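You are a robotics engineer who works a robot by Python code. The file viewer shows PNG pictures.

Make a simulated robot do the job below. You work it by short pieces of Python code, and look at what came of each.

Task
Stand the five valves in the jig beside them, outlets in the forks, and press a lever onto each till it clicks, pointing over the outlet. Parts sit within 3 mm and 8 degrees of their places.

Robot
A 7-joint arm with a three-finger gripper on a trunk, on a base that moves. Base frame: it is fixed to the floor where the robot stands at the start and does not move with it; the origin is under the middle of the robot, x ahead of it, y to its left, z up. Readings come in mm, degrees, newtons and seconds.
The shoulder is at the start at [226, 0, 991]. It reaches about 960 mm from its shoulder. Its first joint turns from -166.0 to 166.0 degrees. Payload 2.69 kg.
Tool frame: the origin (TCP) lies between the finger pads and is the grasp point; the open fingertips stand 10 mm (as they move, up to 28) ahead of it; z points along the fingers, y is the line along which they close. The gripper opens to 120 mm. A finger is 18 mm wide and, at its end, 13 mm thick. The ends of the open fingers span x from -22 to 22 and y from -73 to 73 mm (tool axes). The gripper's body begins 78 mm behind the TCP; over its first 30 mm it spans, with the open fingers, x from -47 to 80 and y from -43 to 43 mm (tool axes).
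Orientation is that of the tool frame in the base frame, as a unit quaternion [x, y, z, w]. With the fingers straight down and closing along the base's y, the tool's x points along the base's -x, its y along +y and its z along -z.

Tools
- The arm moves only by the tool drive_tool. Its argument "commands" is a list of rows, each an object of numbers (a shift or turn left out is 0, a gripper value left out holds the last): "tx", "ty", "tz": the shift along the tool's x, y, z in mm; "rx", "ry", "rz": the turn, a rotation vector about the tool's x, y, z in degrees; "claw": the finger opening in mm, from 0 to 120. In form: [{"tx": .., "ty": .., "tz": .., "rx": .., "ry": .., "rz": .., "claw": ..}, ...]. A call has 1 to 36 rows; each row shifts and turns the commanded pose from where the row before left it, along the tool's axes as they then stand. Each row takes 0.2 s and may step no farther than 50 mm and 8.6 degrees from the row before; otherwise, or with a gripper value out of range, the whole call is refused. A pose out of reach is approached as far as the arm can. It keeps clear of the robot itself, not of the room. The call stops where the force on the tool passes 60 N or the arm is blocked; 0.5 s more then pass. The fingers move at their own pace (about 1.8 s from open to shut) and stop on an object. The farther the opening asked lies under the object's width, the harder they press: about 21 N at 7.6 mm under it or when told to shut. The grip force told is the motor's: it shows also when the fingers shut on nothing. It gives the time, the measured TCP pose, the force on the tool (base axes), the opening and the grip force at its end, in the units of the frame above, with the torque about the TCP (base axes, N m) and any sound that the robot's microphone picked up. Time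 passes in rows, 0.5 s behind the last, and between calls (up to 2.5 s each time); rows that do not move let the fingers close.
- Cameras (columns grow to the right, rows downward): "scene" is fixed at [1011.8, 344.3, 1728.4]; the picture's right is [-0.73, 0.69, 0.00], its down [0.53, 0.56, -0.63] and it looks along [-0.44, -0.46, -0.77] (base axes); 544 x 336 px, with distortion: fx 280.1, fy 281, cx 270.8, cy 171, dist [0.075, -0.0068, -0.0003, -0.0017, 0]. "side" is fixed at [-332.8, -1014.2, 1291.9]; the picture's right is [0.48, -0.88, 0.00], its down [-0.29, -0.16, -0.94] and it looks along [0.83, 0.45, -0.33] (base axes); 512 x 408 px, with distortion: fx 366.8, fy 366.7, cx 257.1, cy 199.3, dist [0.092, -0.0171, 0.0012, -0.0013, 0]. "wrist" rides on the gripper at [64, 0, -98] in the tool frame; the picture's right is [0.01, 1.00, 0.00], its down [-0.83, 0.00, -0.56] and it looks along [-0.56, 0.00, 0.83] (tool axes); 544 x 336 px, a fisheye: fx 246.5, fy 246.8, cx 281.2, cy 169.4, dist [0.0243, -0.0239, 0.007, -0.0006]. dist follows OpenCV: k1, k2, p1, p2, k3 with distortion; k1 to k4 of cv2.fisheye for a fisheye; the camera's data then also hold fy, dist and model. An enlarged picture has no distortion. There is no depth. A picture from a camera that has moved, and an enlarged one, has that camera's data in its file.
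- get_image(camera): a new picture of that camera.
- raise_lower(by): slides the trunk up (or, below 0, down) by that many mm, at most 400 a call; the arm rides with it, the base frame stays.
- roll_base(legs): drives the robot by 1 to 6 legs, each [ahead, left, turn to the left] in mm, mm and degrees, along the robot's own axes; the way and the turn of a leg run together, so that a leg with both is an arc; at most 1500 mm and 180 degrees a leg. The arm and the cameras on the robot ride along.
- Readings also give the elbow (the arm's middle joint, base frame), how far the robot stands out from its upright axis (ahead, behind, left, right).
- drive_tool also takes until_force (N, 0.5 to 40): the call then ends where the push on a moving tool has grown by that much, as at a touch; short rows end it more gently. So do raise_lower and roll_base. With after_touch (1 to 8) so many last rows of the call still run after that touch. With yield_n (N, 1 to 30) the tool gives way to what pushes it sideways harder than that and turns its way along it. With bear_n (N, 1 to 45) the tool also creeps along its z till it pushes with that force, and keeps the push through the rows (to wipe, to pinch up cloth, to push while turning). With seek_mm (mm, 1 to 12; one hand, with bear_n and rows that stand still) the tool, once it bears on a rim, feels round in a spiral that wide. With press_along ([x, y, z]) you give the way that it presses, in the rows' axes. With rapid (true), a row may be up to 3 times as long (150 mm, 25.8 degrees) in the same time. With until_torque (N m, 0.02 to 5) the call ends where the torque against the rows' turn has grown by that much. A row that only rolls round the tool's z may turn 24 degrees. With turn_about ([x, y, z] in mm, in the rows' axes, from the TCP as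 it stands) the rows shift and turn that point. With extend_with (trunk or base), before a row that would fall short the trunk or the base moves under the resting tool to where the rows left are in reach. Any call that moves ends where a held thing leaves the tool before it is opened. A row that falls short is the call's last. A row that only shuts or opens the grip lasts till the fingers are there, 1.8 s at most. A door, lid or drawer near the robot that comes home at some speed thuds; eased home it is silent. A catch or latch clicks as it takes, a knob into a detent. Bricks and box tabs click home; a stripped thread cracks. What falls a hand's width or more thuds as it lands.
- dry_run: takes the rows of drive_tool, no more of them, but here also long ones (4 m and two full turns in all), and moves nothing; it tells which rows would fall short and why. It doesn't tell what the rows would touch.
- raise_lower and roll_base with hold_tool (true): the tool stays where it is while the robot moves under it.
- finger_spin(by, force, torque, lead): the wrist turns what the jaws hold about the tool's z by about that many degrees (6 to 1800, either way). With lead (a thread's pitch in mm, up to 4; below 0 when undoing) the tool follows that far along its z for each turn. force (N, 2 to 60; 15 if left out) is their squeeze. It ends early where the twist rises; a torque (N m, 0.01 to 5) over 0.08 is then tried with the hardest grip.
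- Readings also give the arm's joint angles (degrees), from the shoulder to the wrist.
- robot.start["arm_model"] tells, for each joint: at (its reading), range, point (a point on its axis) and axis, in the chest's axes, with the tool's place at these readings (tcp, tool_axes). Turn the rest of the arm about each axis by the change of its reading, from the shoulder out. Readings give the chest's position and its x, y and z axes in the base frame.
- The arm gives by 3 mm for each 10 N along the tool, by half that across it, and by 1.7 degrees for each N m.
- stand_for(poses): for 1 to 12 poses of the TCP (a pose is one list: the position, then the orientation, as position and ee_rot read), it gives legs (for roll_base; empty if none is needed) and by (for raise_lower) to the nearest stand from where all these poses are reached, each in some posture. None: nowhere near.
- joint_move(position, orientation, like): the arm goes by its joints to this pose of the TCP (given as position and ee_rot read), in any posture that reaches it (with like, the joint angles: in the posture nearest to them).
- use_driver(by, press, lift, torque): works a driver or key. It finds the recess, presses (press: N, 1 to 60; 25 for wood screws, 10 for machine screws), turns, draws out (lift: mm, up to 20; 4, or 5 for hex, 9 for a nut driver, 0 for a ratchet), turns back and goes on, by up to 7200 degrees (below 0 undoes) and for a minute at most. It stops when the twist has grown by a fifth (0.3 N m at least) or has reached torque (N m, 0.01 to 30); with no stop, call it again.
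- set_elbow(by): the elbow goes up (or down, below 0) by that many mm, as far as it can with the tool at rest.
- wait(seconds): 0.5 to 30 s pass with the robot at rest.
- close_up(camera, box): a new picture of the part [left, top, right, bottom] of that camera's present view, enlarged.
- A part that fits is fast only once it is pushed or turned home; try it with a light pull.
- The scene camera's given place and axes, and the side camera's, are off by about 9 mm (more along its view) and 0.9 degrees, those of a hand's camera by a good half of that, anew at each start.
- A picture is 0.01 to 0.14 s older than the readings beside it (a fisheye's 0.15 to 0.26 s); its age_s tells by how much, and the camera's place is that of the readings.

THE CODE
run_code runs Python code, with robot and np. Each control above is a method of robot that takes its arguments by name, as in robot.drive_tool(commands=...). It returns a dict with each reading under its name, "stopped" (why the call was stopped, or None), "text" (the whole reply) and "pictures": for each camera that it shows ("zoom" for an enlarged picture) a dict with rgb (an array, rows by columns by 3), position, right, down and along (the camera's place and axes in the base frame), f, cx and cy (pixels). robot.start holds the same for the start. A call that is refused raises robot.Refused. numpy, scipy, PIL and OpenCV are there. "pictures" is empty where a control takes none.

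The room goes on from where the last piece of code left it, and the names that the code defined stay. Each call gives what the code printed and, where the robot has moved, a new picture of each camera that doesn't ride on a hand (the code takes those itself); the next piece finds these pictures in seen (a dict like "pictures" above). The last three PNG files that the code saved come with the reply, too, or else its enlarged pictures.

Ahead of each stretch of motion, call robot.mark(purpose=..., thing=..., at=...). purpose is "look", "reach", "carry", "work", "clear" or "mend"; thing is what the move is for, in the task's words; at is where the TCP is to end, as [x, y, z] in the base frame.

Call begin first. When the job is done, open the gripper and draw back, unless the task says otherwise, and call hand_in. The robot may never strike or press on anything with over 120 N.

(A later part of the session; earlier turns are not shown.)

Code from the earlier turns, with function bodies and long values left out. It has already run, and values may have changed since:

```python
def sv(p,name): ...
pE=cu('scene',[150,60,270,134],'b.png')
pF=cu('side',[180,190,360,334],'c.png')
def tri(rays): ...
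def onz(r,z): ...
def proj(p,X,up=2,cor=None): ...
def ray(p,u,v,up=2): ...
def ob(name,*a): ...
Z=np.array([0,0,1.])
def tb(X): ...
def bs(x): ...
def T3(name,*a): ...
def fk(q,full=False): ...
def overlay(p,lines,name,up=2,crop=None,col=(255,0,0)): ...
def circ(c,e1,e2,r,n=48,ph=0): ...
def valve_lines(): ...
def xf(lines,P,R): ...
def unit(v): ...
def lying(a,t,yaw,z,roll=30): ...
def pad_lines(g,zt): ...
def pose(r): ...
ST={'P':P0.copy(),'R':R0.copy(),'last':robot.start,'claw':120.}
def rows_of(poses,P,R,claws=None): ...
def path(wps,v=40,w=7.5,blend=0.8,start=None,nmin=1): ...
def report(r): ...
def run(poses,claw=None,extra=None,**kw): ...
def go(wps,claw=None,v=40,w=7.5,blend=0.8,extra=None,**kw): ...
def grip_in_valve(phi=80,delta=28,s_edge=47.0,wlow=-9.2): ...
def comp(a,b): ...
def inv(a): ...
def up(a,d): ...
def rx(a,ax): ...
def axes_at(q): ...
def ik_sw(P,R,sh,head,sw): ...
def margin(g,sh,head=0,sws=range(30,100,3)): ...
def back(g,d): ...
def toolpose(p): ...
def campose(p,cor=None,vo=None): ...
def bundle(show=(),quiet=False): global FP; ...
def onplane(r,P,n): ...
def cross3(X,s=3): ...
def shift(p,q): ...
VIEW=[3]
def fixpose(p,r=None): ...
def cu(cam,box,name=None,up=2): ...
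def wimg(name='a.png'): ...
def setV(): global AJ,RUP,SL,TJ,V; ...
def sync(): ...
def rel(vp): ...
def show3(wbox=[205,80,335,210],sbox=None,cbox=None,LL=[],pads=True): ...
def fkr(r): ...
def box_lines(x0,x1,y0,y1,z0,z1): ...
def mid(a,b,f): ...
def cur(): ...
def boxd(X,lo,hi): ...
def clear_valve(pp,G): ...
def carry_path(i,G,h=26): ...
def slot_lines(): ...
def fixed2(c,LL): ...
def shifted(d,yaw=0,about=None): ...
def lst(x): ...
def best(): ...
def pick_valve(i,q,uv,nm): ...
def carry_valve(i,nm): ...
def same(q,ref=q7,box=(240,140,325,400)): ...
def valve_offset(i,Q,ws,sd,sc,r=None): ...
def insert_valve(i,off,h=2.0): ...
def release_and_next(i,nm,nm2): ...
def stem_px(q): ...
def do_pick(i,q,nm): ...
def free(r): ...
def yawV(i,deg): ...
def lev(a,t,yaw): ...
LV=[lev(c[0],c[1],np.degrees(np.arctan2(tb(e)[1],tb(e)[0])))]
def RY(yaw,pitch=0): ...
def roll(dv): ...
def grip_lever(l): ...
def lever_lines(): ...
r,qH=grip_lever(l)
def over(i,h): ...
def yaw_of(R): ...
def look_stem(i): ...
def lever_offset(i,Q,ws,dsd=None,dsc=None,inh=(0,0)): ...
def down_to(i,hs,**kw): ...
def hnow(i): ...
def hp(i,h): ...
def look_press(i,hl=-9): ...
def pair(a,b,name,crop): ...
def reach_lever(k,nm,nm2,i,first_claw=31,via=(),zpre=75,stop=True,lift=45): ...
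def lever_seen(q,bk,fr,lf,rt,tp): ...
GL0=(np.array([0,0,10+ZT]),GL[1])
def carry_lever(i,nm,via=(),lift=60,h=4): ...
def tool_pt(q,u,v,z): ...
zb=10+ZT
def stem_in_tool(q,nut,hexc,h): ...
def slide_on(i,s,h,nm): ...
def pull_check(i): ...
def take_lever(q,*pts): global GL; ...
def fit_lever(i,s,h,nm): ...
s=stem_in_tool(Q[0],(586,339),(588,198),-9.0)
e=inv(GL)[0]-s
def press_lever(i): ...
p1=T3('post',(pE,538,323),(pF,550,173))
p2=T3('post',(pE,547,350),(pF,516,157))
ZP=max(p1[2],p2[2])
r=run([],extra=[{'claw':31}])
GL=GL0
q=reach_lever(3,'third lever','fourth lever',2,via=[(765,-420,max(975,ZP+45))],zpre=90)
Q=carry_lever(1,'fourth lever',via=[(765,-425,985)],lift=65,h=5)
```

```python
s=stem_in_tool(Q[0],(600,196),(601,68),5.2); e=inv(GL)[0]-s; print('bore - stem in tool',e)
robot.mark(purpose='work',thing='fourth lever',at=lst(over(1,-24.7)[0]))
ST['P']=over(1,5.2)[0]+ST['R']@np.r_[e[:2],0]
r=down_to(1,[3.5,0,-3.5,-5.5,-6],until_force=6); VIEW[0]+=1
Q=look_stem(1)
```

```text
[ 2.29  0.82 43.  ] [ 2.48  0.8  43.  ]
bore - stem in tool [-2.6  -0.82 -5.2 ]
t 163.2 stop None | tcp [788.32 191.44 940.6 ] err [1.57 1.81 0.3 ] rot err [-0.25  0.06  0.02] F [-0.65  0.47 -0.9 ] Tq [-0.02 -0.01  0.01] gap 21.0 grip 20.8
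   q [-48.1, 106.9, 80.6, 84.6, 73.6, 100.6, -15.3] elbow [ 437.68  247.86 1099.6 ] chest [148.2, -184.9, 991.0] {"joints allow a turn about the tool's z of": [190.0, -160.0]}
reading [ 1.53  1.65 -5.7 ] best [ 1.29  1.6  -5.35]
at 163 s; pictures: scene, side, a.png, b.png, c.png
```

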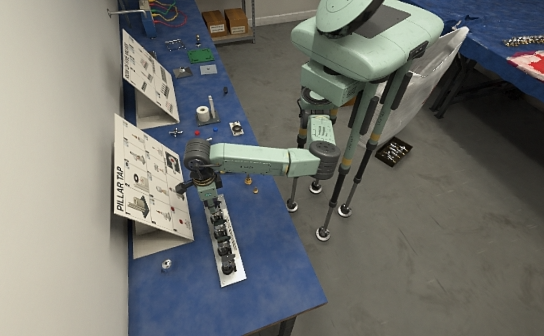

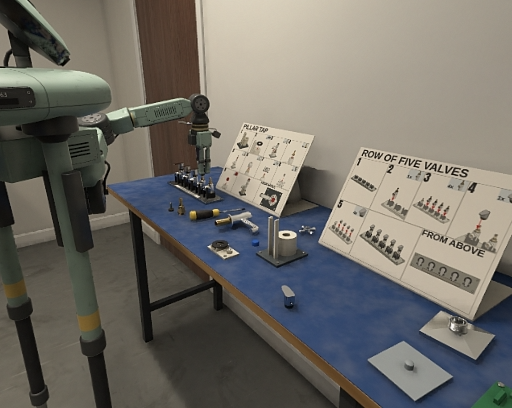

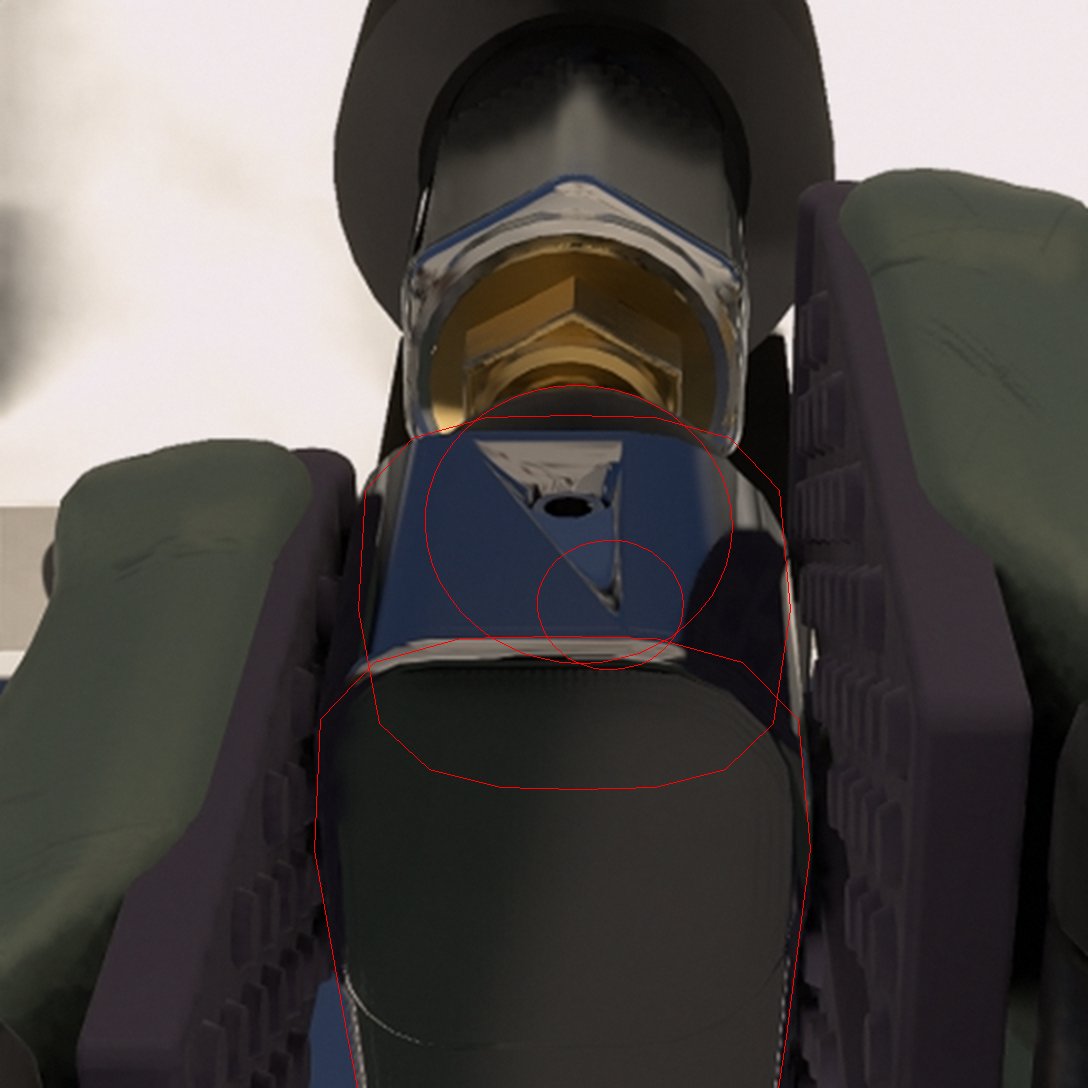

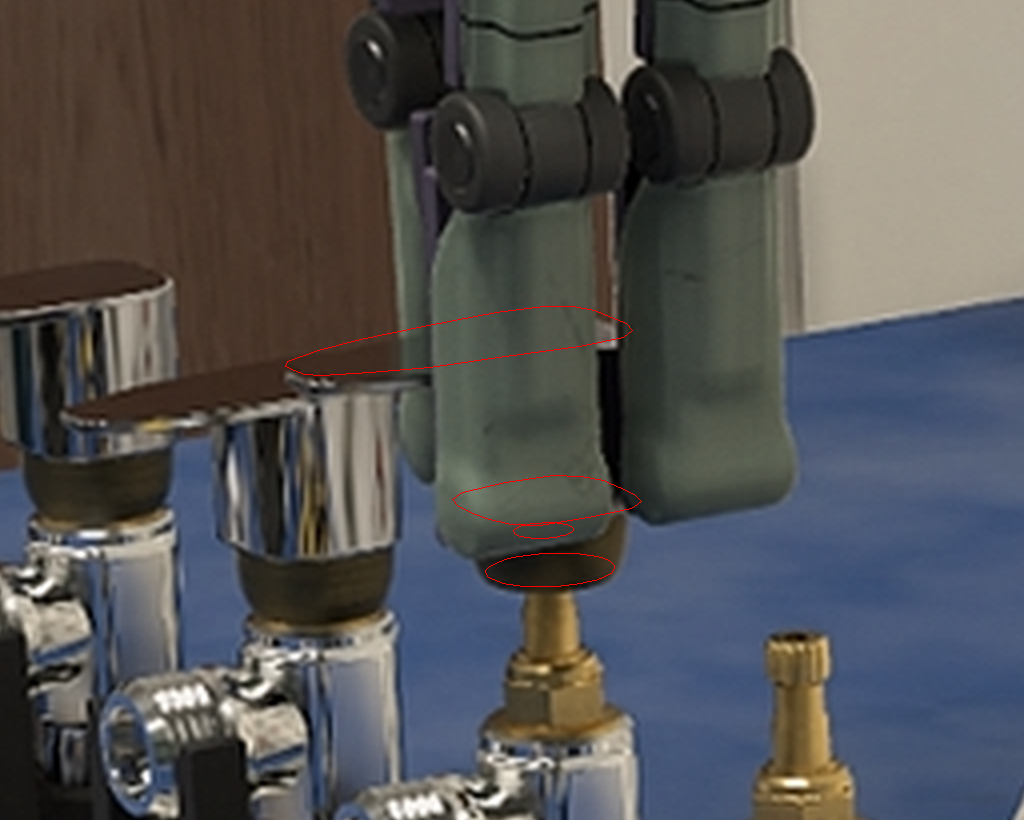

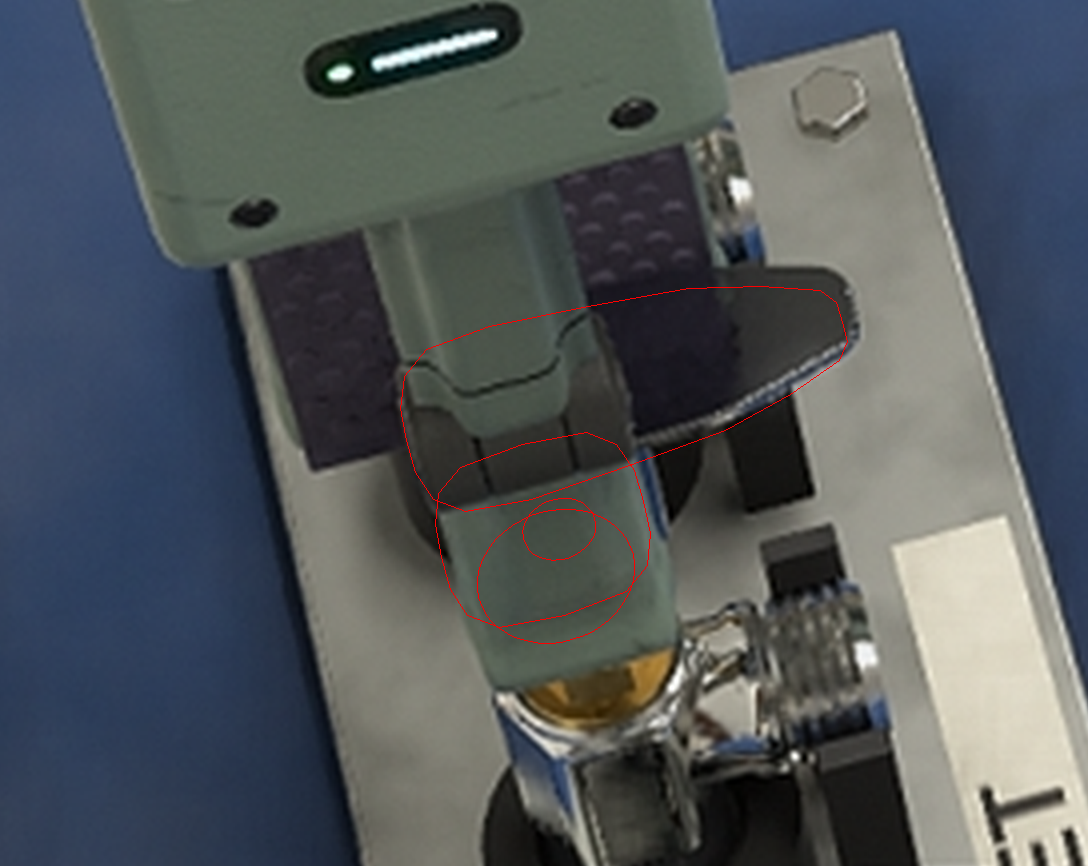

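```python
s=stem_in_tool(Q[0],(575,309),(577,174),-6.2); e=inv(GL)[0]-s
print(s,e,ST,cur())
```

```text
[ 0.06 -0.38 31.6 ] [ 0.1  -0.39 31.6 ]
[ 0.07 -0.38 31.6 ] [-0.33  0.38  6.2 ] {'P': array([ 794.42, -154.39,  940.3 ]), 'R': array([[ 0.91, -0.41,  0.  ],
       [-0.41, -0.91,  0.  ],
       [ 0.  ,  0.  , -1.  ]]), 'last': {'stopped': None, 'text': "time_s: 163.2\nposition: [796.6, -153.4, 940.6]\nee_rot: [0.977, -0.212, -0.001, 0.002]\nft_force: [-0.4, 0.7, -0.9]\nft_torque: [-0.02, 0.0, 0.01]\nfinger_gap: 21.0\ngrip_force: 20.8\njoint angles: [-48.1, 106.9, 80.6, 84.6, 73.6, 100.6, -15.3]\nelbow: [501.1, 43.6, 1099.6]\njoints allow a turn about the tool's z of: [190.0, -160.0]\ntrunk travel left (down, up): [-567.0, 46.0]\nrobot x, y, heading: [20.8, -185.6, -0.3]\nstands out: [858.0, 306.0, 306.0, 306.0]\nchest position: [148.2, -184.9, 991.0]\nchest axes: [[1.0, -0.004, -0.0001], [0.004, 1.0, 0.0], [0.0001, 0.0, 1.0]]", 'time_s': 163.2, 'position': [796.6, -153.4, 940.6], 'ee_rot': [0.977, -0.212, -0.001, 0.002], 'ft_force': [-0.4, 0.7, -0.9], 'ft_torque': [-0.02, 0.0, 0.01], 'finger_gap': 21.0, 'grip_force': 20.8, 'joint angles': [-48.1, 106.9, 80.6, 84.6, 73.6, 100.6, -15.3], 'elbow': [501.1, 43.6, 1099.6], "joints allow a turn about the tool's z of": [190.0, -160.0], 'trunk travel left (down, up)': [-567.0, 46.0], 'robot x, y, heading': [20.8, -185.6, -0.3], 'stands out': [858.0, 306.0, 306.0, 306.0], 'chest position': [148.2, -184.9, 991.0], 'chest axes': [[1.0, -0.004, -0.0001], [0.004, 1.0, 0.0], [0.0001, 0.0, 1.0]], 'pictures': {}}, 'claw': 120.0} (array([ 794.42, -154.39,  940.3 ]), array([[ 0.91, -0.41,  0.  ],
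       [-0.41, -0.91,  0.  ],
       [ 0.  ,  0.  , -1.  ]]))
at 163 s; pictures: none, as the robot has not moved
```

```python
ST['P']=over(1,-6)[0]+ST['R']@np.r_[e[:2]*0.7,0]
r=down_to(1,[-7,-9,-12,-15,-19,-22],until_force=6)
hnow(1)
if not r['stopped']: print(press_lever(1))
else: Q=look_stem(1)
```

```text
t 164.8 stop None | tcp [788.18 189.84 922.5 ] err [ 1.43  0.21 -1.8 ] rot err [-0.11 -0.02  0.02] F [-0.11  0.72 -0.5 ] Tq [-0.    0.01  0.03] gap 21.0 grip 21.1
   q [-48.4, 105.7, 81.5, 85.9, 74.6, 99.3, -15.7] elbow [ 434.58  251.28 1090.9 ] chest [148.2, -184.9, 991.1] {"joints allow a turn about the tool's z of": [190.0, -160.0]}
lever offset [  1.48   0.66 -22.35]
t 166.2 stop None | tcp [787.74 190.08 919.6 ] err [0.99 0.45 6.8 ] rot err [ 0.05 -0.22  0.15] F [-0.81  1.28 15.1 ] Tq [0.04 0.01 0.05] gap 21.1 grip 21.0
   q [-48.5, 105.3, 81.8, 86.4, 75.0, 98.7, -15.9] elbow [ 435.98  254.01 1090.3 ] chest [146.6, -185.7, 990.3] {"joints allow a turn about the tool's z of": [190.0, -160.0], 'heard': 'snap'}
lever offset [  1.24  -0.08 -26.49]
t 167.0 stop None | tcp [788.   191.19 923.9 ] err [ 1.25  1.56 -0.4 ] rot err [-0.16  0.2   0.15] F [-0.67 -1.18 -1.4 ] Tq [-0.    0.03 -0.01] gap 21.2 grip 21.0
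   q [-48.3, 105.8, 81.6, 85.6, 74.5, 99.3, -15.6] elbow [ 440.14  250.19 1091.5 ] chest [147.7, -185.8, 990.1] {"joints allow a turn about the tool's z of": [190.0, -160.0]}
outlet moved [ 0 -8] 0.835344672203064
t 167.6 stop None | tcp [787.65 190.04 919.  ] err [ 0.9  0.4 -1. ] rot err [-0.16  0.2   0.15] F [ 0.12 -0.27 -1.  ] Tq [-0.04 -0.01  0.01] gap 21.2 grip 20.6
   q [-48.4, 105.5, 81.9, 85.9, 74.8, 99.0, -15.7] elbow [ 439.87  251.5  1091.5 ] chest [147.7, -185.8, 990.3] {"joints allow a turn about the tool's z of": [190.0, -160.0]}
True
at 168 s; pictures: scene, side, b.png, c.png, d.png
```

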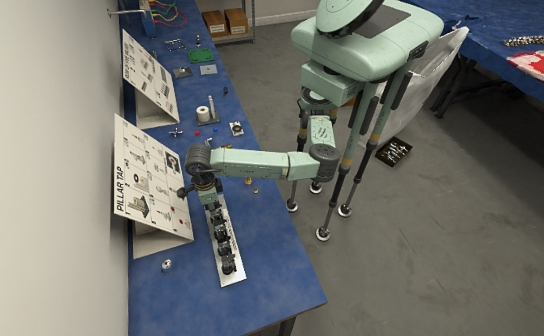

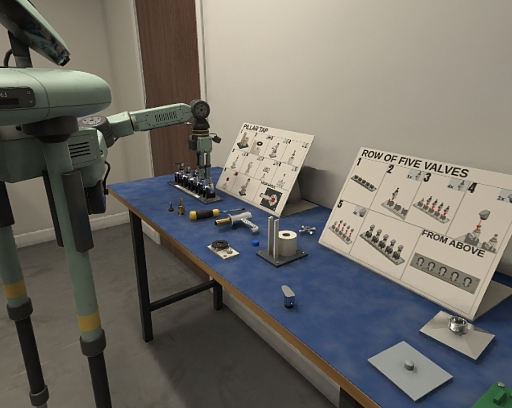

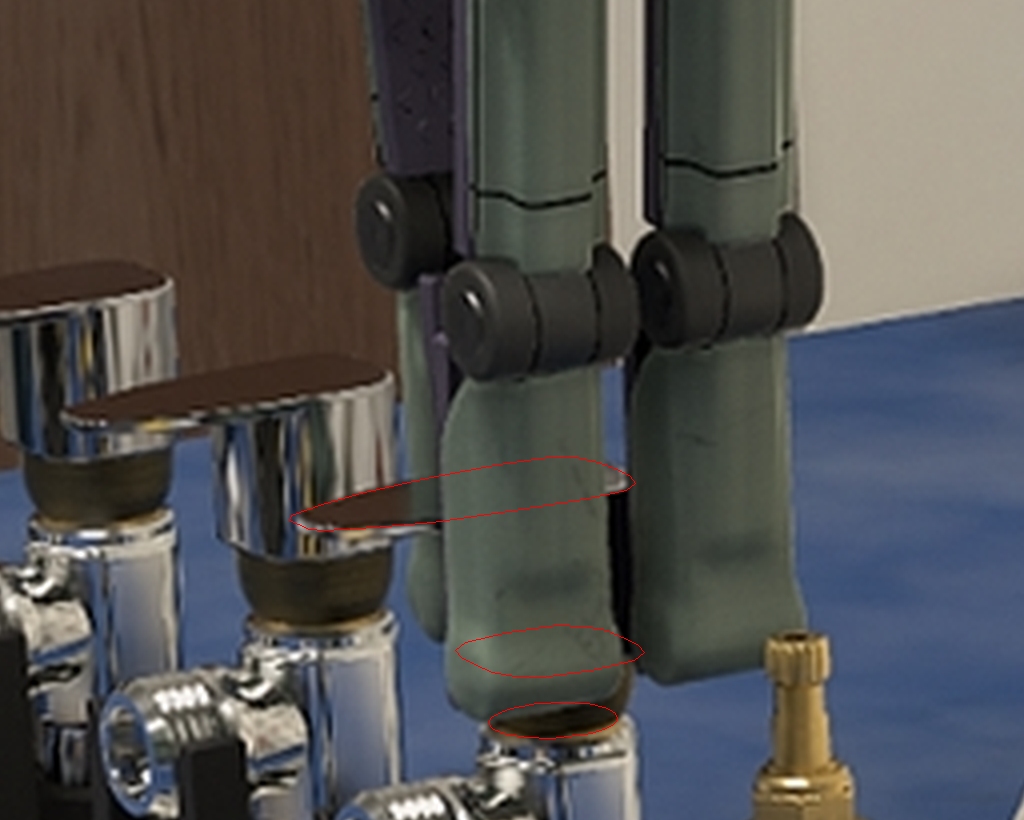

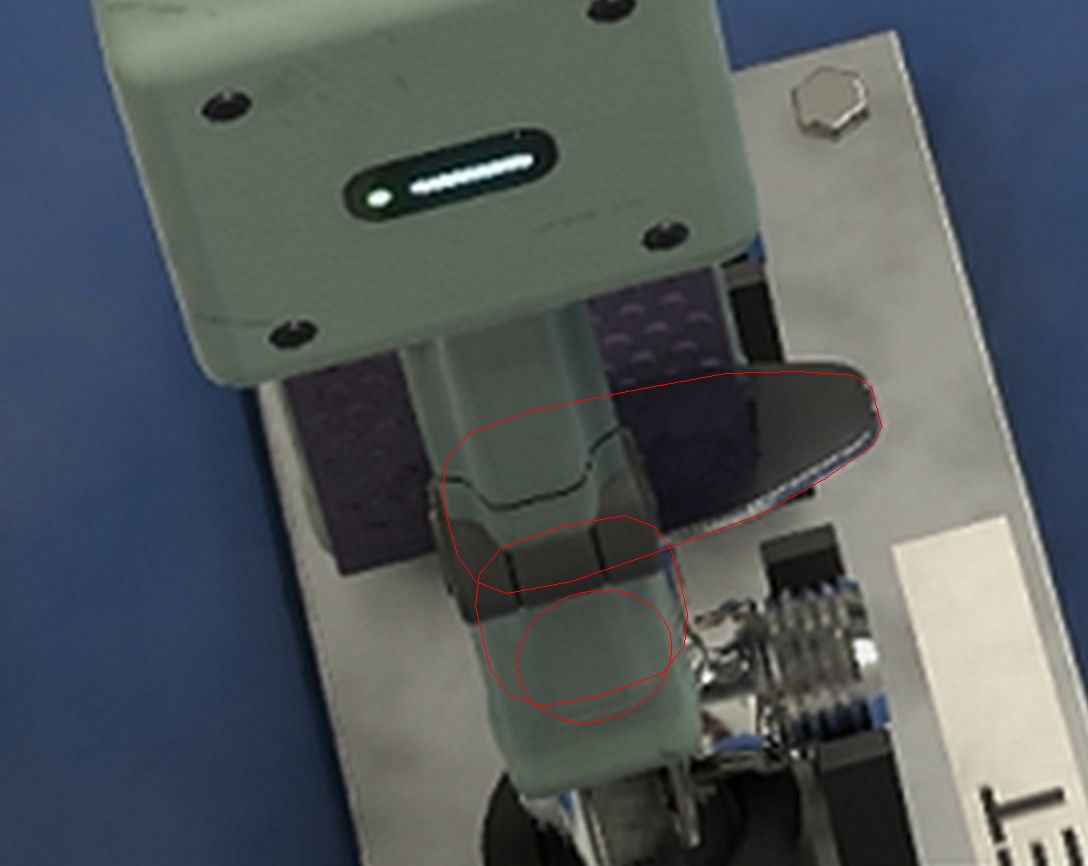

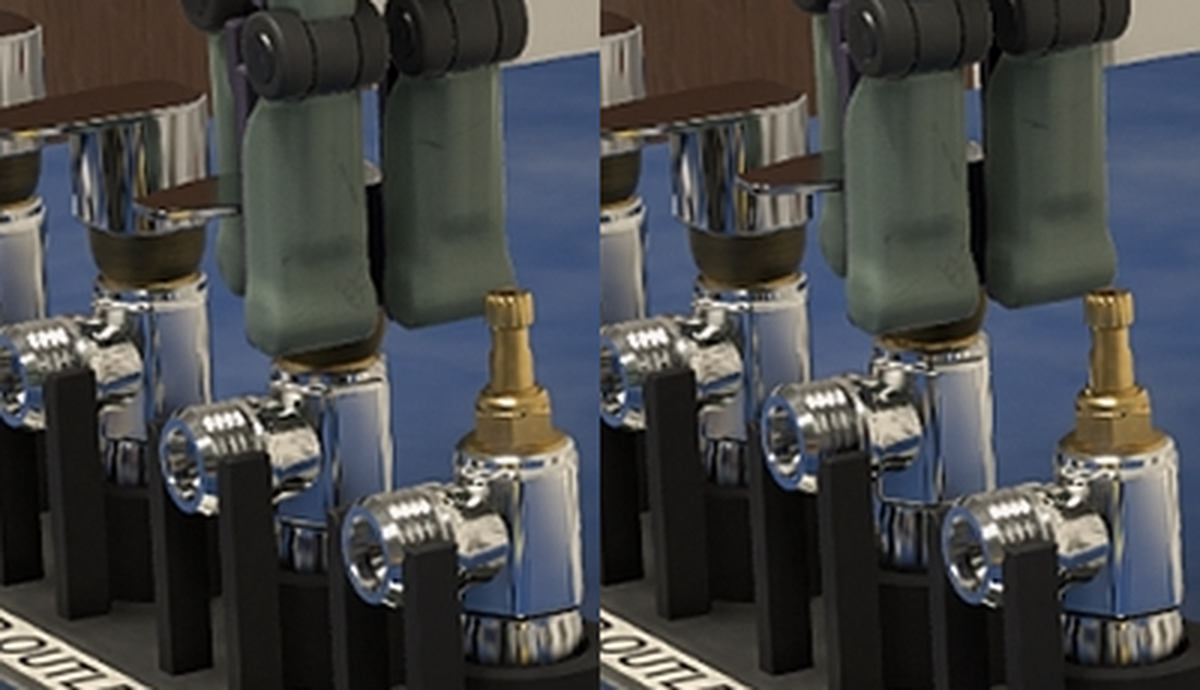

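```python
robot.mark(purpose='clear',thing='fourth lever',at=lst(cur()[0]+45*Z)); run([],extra=[{'claw':31}]); GL=GL0
print(tb(comp(LV[4],GL)[0]))
q=reach_lever(4,'fourth lever','fifth lever',1,via=[(605,-400,988)],zpre=90)
```

```text
t 168.1 stop None | tcp [787.74 190.08 919.  ] err [ 0.99  0.45 -1.  ] rot err [-0.16  0.2   0.15] F [ 0.43 -0.46  0.5 ] Tq [-0.01 -0.02  0.03] gap 31.2 grip 0.0
   q [-48.4, 105.5, 81.9, 85.9, 74.8, 99.0, -15.7] elbow [ 439.87  251.5  1091.5 ] chest [147.8, -185.8, 990.3] {'mean force': [-0.39, -0.18, -0.15], "joints allow a turn about the tool's z of": [190.0, -160.0]}
[ 571.65 -571.37  857.6 ]
27 every row is in reach
t 174.0 stop None | tcp [ 573.54 -572.56  889.7 ] err [ 1.89 -1.19 -0.9 ] rot err [-0.08  0.08  0.3 ] F [-0.01 -0.22 -1.  ] Tq [-0.01 -0.02  0.01] gap 43.9 grip 0.1
   q [43.6, 106.4, 88.4, 82.2, 73.9, 93.6, 8.2] elbow [ 616.01 -211.36 1092.5 ] chest [147.8, -185.8, 990.1] {'mean force': [-0.34, -0.19, -0.14], "joints allow a turn about the tool's z of": [160.0, -180.0]}
at 174 s; pictures: scene, side, a.png, b.png, c.png
```

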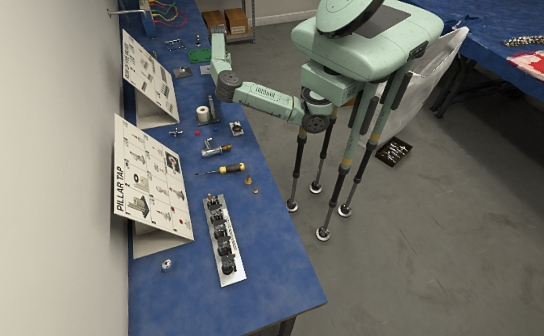

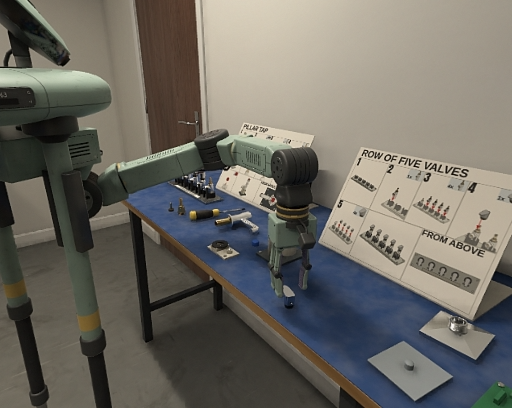

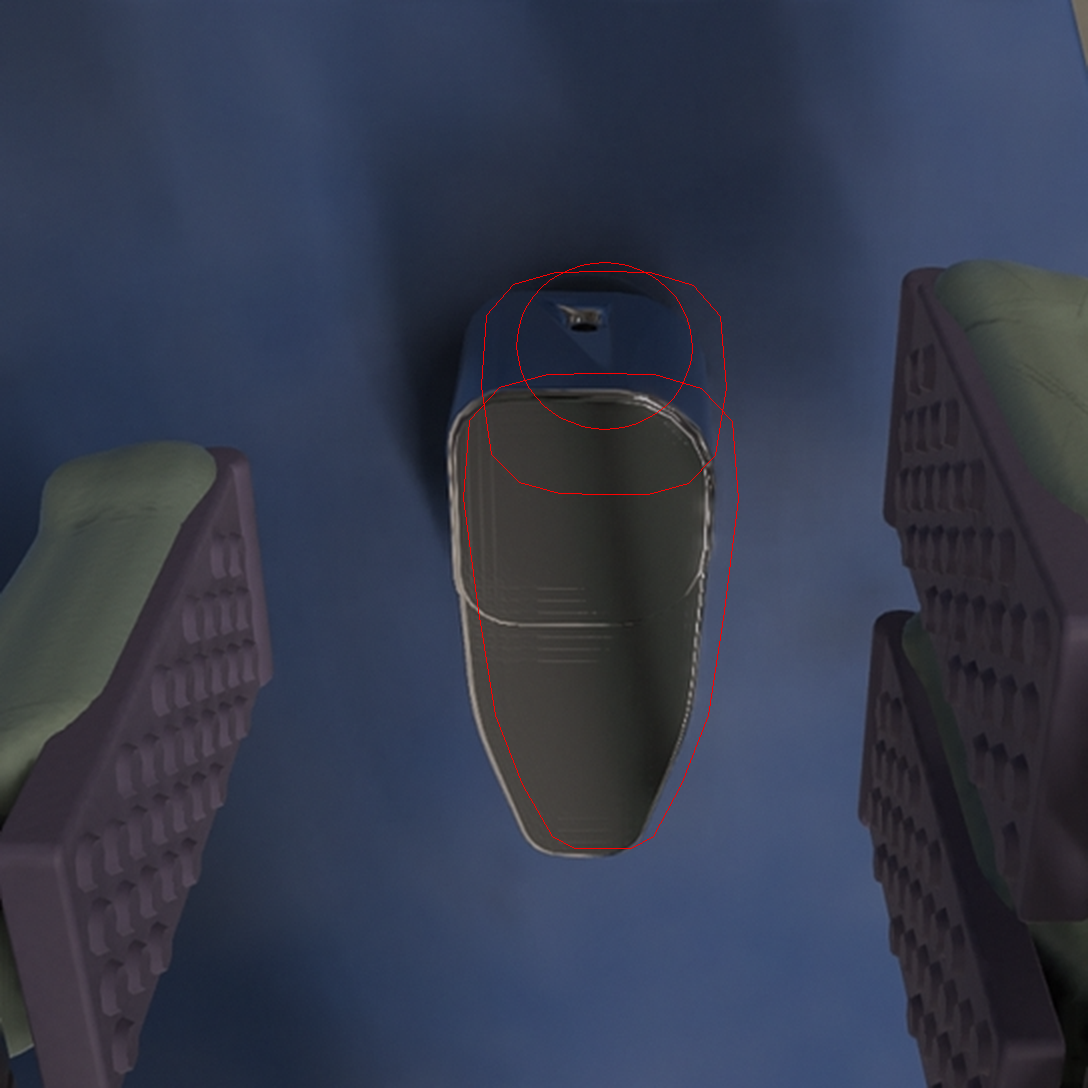

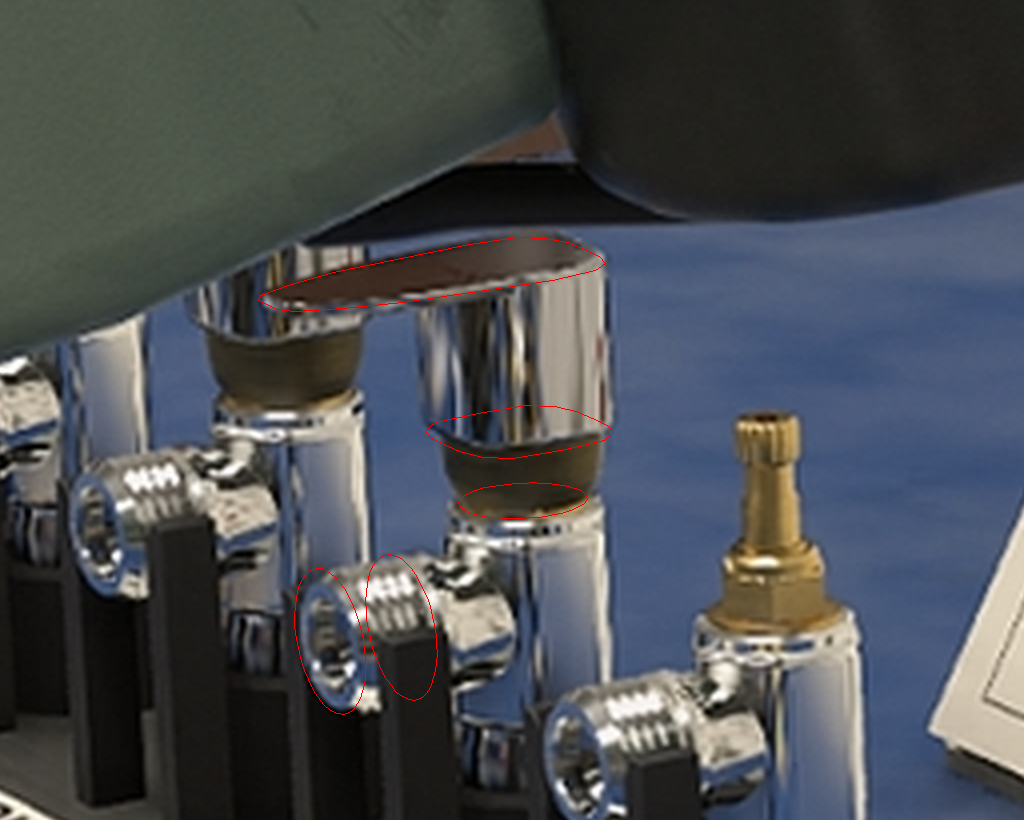

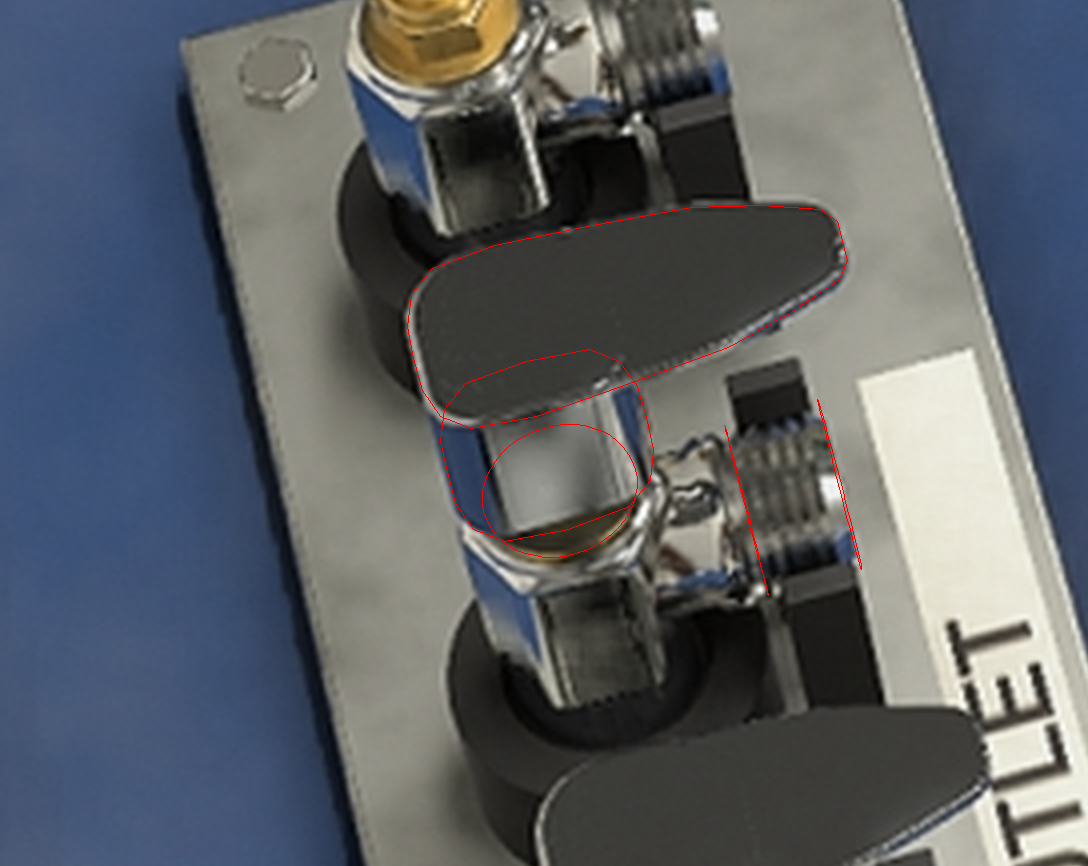

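```python
take_lever(q,(580,388),(579,625),(447,481),(714,481),(578,857))
Q=carry_lever(0,'fifth lever',via=[(600,-440,995)],lift=70,h=5)
```

```text
dz by size -1.0577951142927913 by readings -0.6297775520241657
len 20.641042395154575 width 20.80561585038247 tip 33.92280117273359 centre [ 573.72 -570.55  849.91] yaw 68.35979682000949
t 176.2 stop None | tcp [ 574.41 -568.21  856.1 ] err [ 0.69  2.35 -1.5 ] rot err [-0.17  0.16 -0.23] F [ 0.08 -0.18 -1.2 ] Tq [ 0.01 -0.03  0.  ] gap 21.2 grip 21.1
   q [42.7, 104.0, 90.2, 84.5, 76.0, 91.0, 8.9] elbow [ 620.82 -208.18 1074.1 ] chest [147.8, -185.8, 990.1] {'mean force': [0.04, -0.07, 0.01], "joints allow a turn about the tool's z of": [160.0, -190.0]}
in hand [-225 -170] 0.4632679224014282
Traceback (most recent call last):
  File "code74", line 1, in <module>
    take_lever(q,(580,388),(579,625),(447,481),(714,481),(578,857))
    ~~~~~~~~~~^^^^^^^^^^^^^^^^^^^^^^^^^^^^^^^^^^^^^^^^^^^^^^^^^^^^^
  File "code65", line 5, in take_lever
    assert v>0.7 and np.abs(d).max()<14 and 20<r['finger_gap']<22.5
           ^^^^^^^^^^^^^^^^^^^^^^^^^^^^^^^^^^^^^^^^^^^^^^^^^^^^^^^^
AssertionError
at 176 s; pictures: scene, side, a.png, e.png
```

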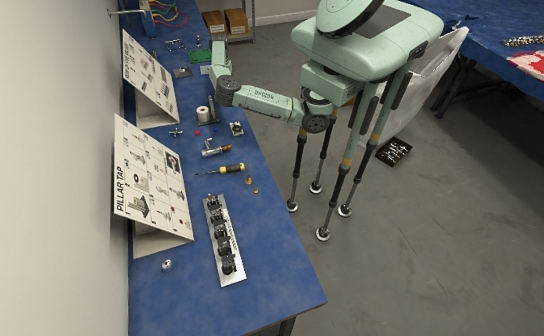

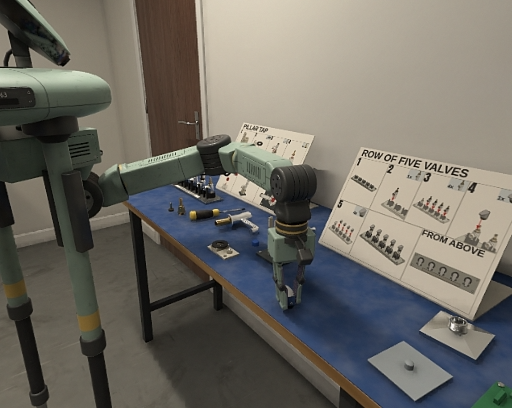

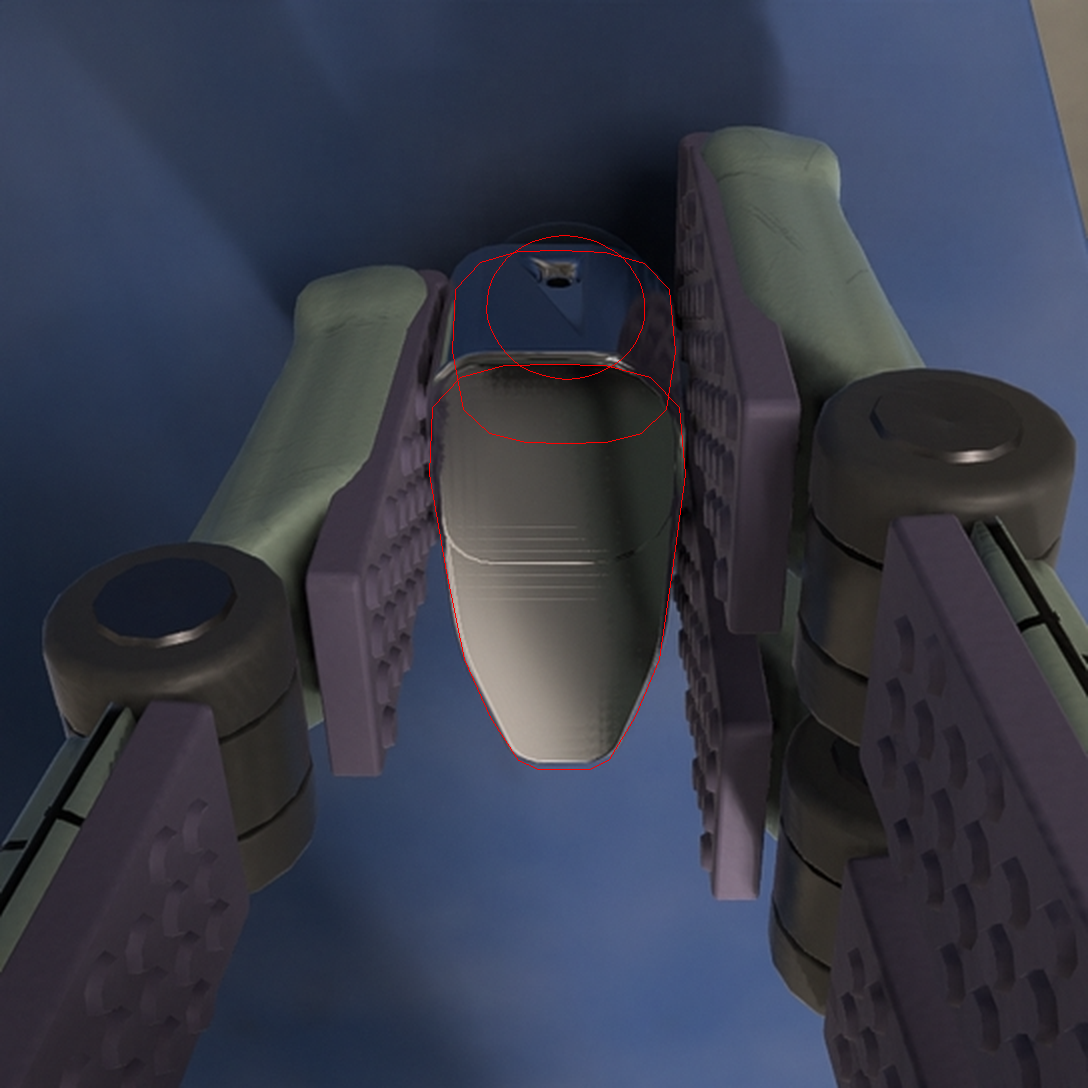

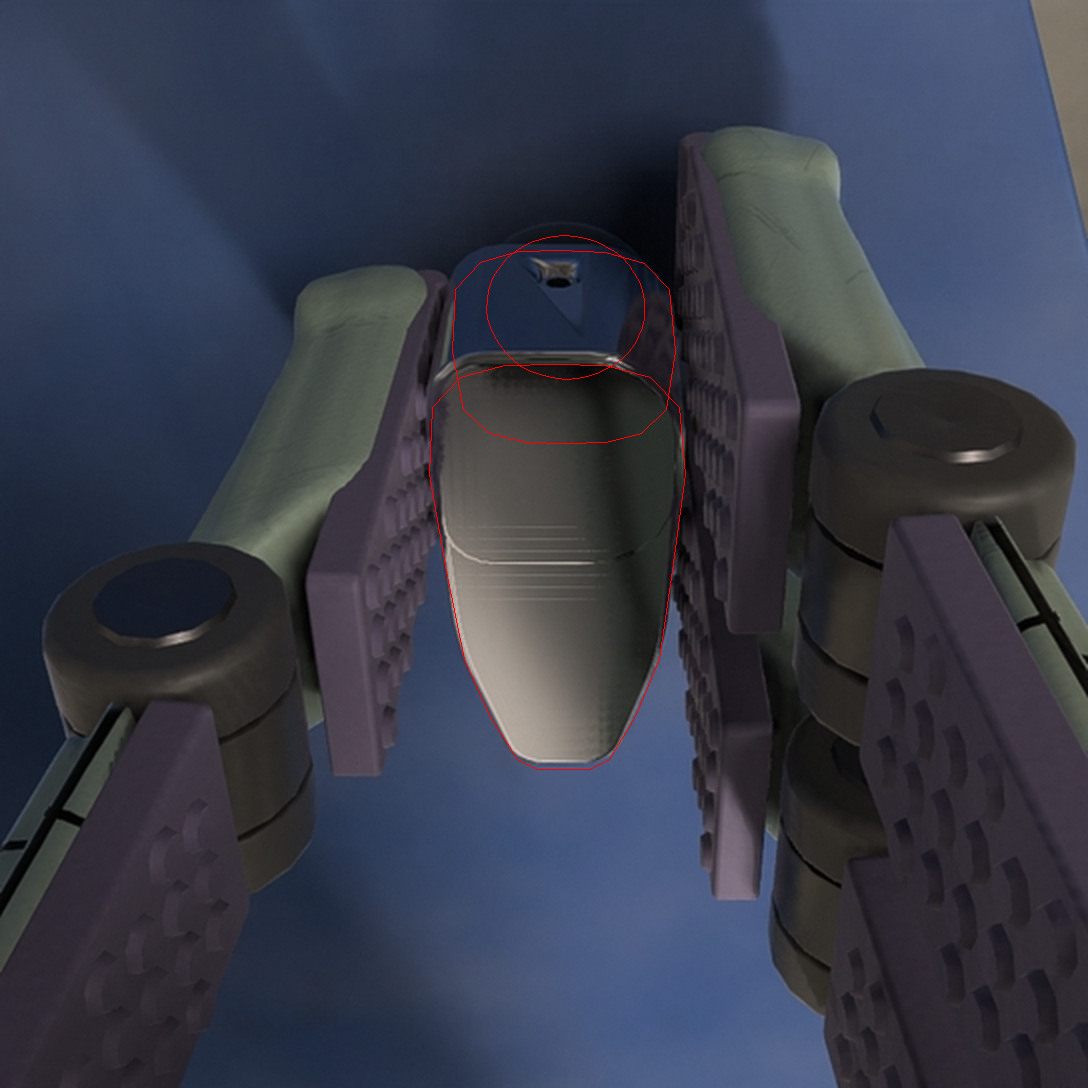

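```python
qh=cu('wrist',[205,90,335,260]); pair(qH,qh,'d.png',(190,95,370,400))
for p in (qH,qh):
    g=p['rgb'].astype(float).mean(2)[:,268:290].mean(1)
    print([ (a+int(np.argmax(g[a:b]))) for a,b in [(165,195),(272,295)]], 365+int(np.argmin(np.diff(p['rgb'][365:400,268:290,0].astype(float).mean(1)))))
```

```text
[184, 272] 383
[176, 281] 380
at 176 s; pictures: d.png
```

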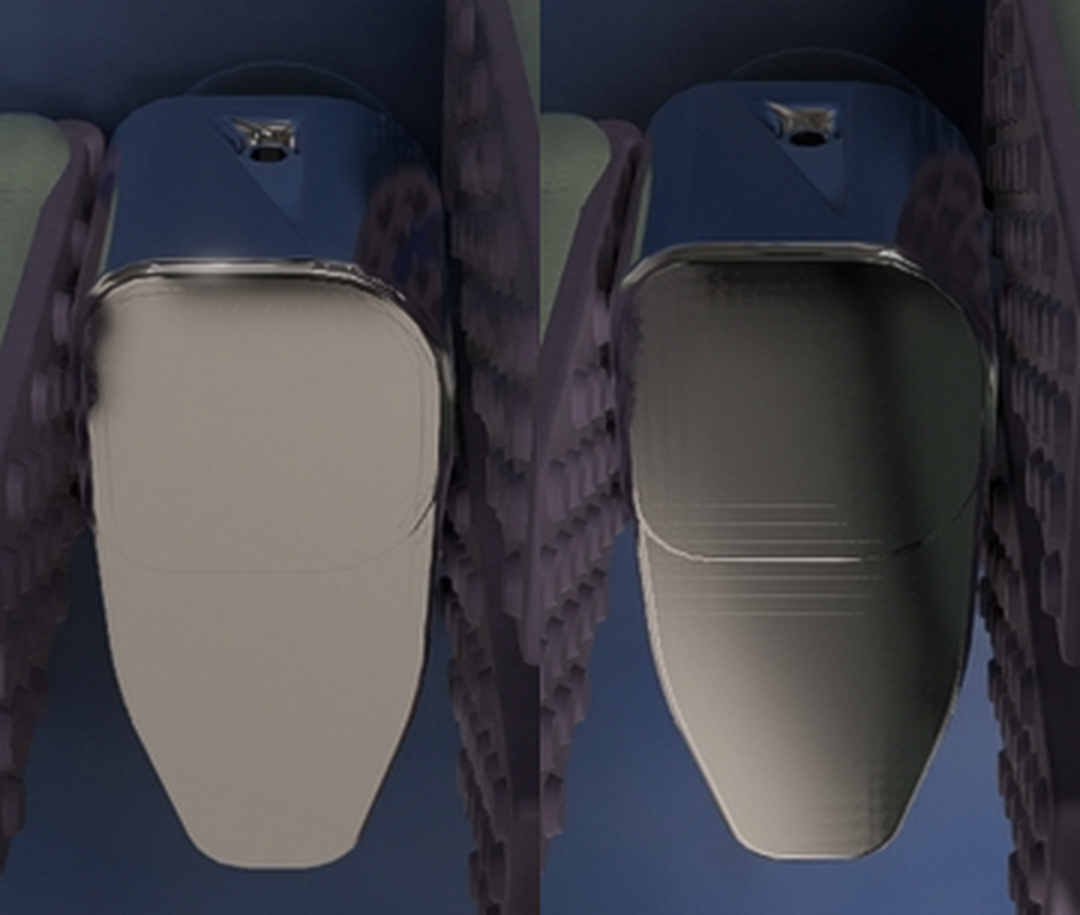

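```python
from scipy.optimize import least_squares
obs=[(259,242,zb-29.6),(571,559,zb-30),(869,860,zb-31),(96,81,zb-10),(62,47,zb-3)]
def res(p):
    return [tool_pt(qh,279,95+b/3,z+p[1])[0]-tool_pt(qH,279,95+a/3,z)[0]-p[0] for a,b,z in obs]
o=least_squares(res,[0,0]); print(o.x,o.fun, res([0,0]))
print(tb(best()[0]), tb(toolpose(qH)[0]))
b,c=fixed2(comp(cur(),inv(GL))[0]+20*Z,xf(lever_lines(),*comp(best(),inv(GL))))
```

```text
[ 0.77 -0.9 ] [ 0.02 -0.01  0.   -0.01  0.  ] [np.float64(0.4438794983736045), np.float64(0.3396949046015365), np.float64(0.2744650326494025), np.float64(0.44541867777712696), np.float64(0.466304185967914)]
[ 574.87 -568.51  856.73] [902.49 429.61 857.  ]
at 176 s; pictures: b.png, c.png
```

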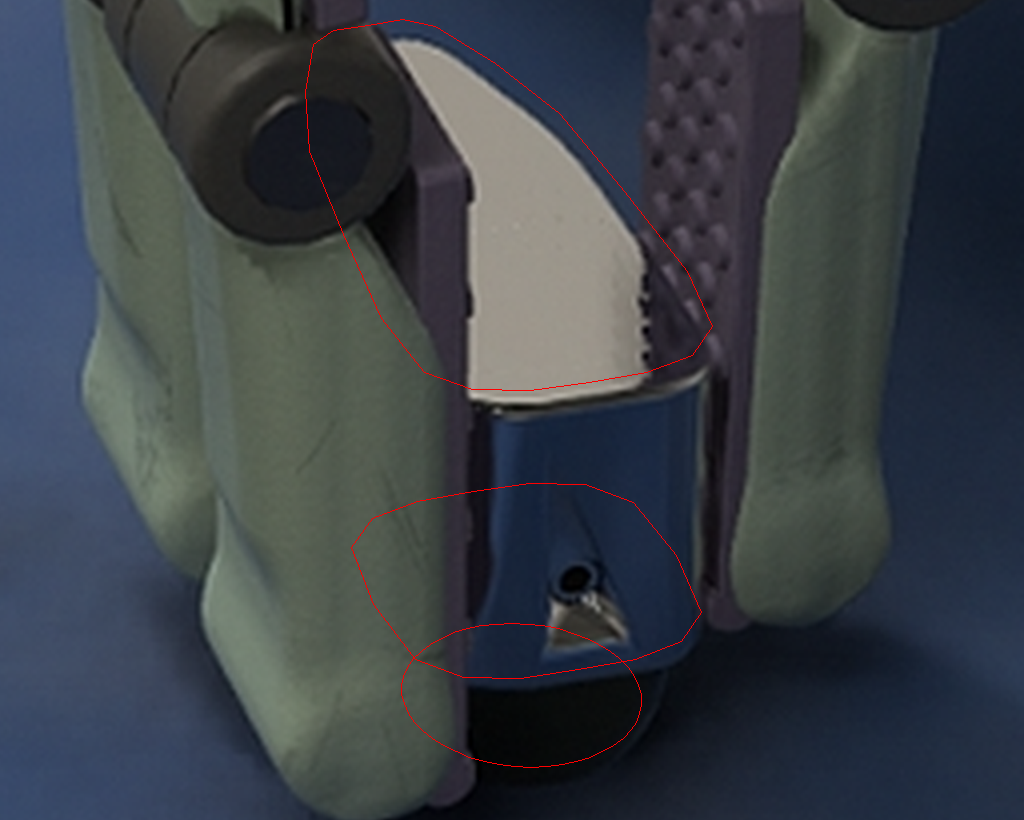

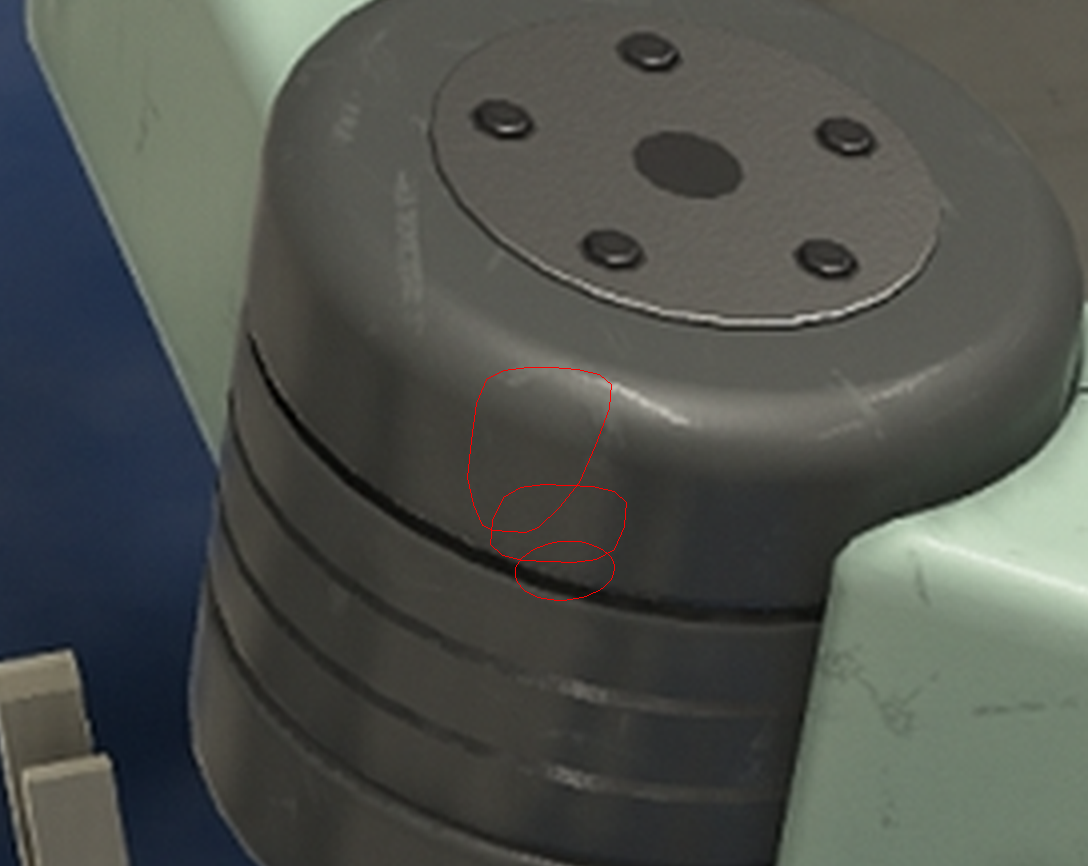

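```python
def res(p):
    return [tool_pt(qh,558,2*(95+b/3),z+p[1])[0]-tool_pt(qH,558,2*(95+a/3),z)[0]-p[0] for a,b,z in obs]
o=least_squares(res,[0,0]); print(o.x,o.fun, np.array(res([0,0])))
print([tool_pt(qH,558,2*(95+a/3),z) for a,b,z in obs])
```

```text
[ 1.21 -0.44] [ 0.05 -0.02  0.   -0.03 -0.  ] [1.03 0.87 0.79 0.98 1.02]
[array([9.84, 0.18, 8.2 ]), array([-10.7,  -0.2,   7.8]), array([-33.72,  -0.61,   6.8 ]), array([10.55, -0.33, 27.8 ]), array([ 9.76, -0.54, 34.8 ])]
at 176 s; pictures: none, as the robot has not moved
```

```python
GL=(np.array([1.35,0,37.5]),GL0[1])
Q=carry_lever(0,'fifth lever',via=[(600,-440,995)],lift=70,h=5)
```

```text
25 every row is in reach
t 181.7 stop None | tcp [786.65 129.88 950.8 ] err [ 1.46  2.25 -0.2 ] rot err [ 0.31  0.19 -0.32] F [0.77 0.24 0.3 ] Tq [ 0.    0.   -0.03] gap 21.2 grip 21.2
   q [-45.3, 106.5, 77.1, 90.4, 73.2, 102.5, -24.2] elbow [ 453.37  239.52 1099.3 ] chest [147.8, -185.8, 990.4] {'mean force': [0.28, 0.12, -0.37], "joints allow a turn about the tool's z of": [200.0, -150.0]}
reading [1.33 2.45 4.8 ] best [0.99 2.48 5.  ]
at 182 s; pictures: scene, side, a.png, b.png, c.png
```

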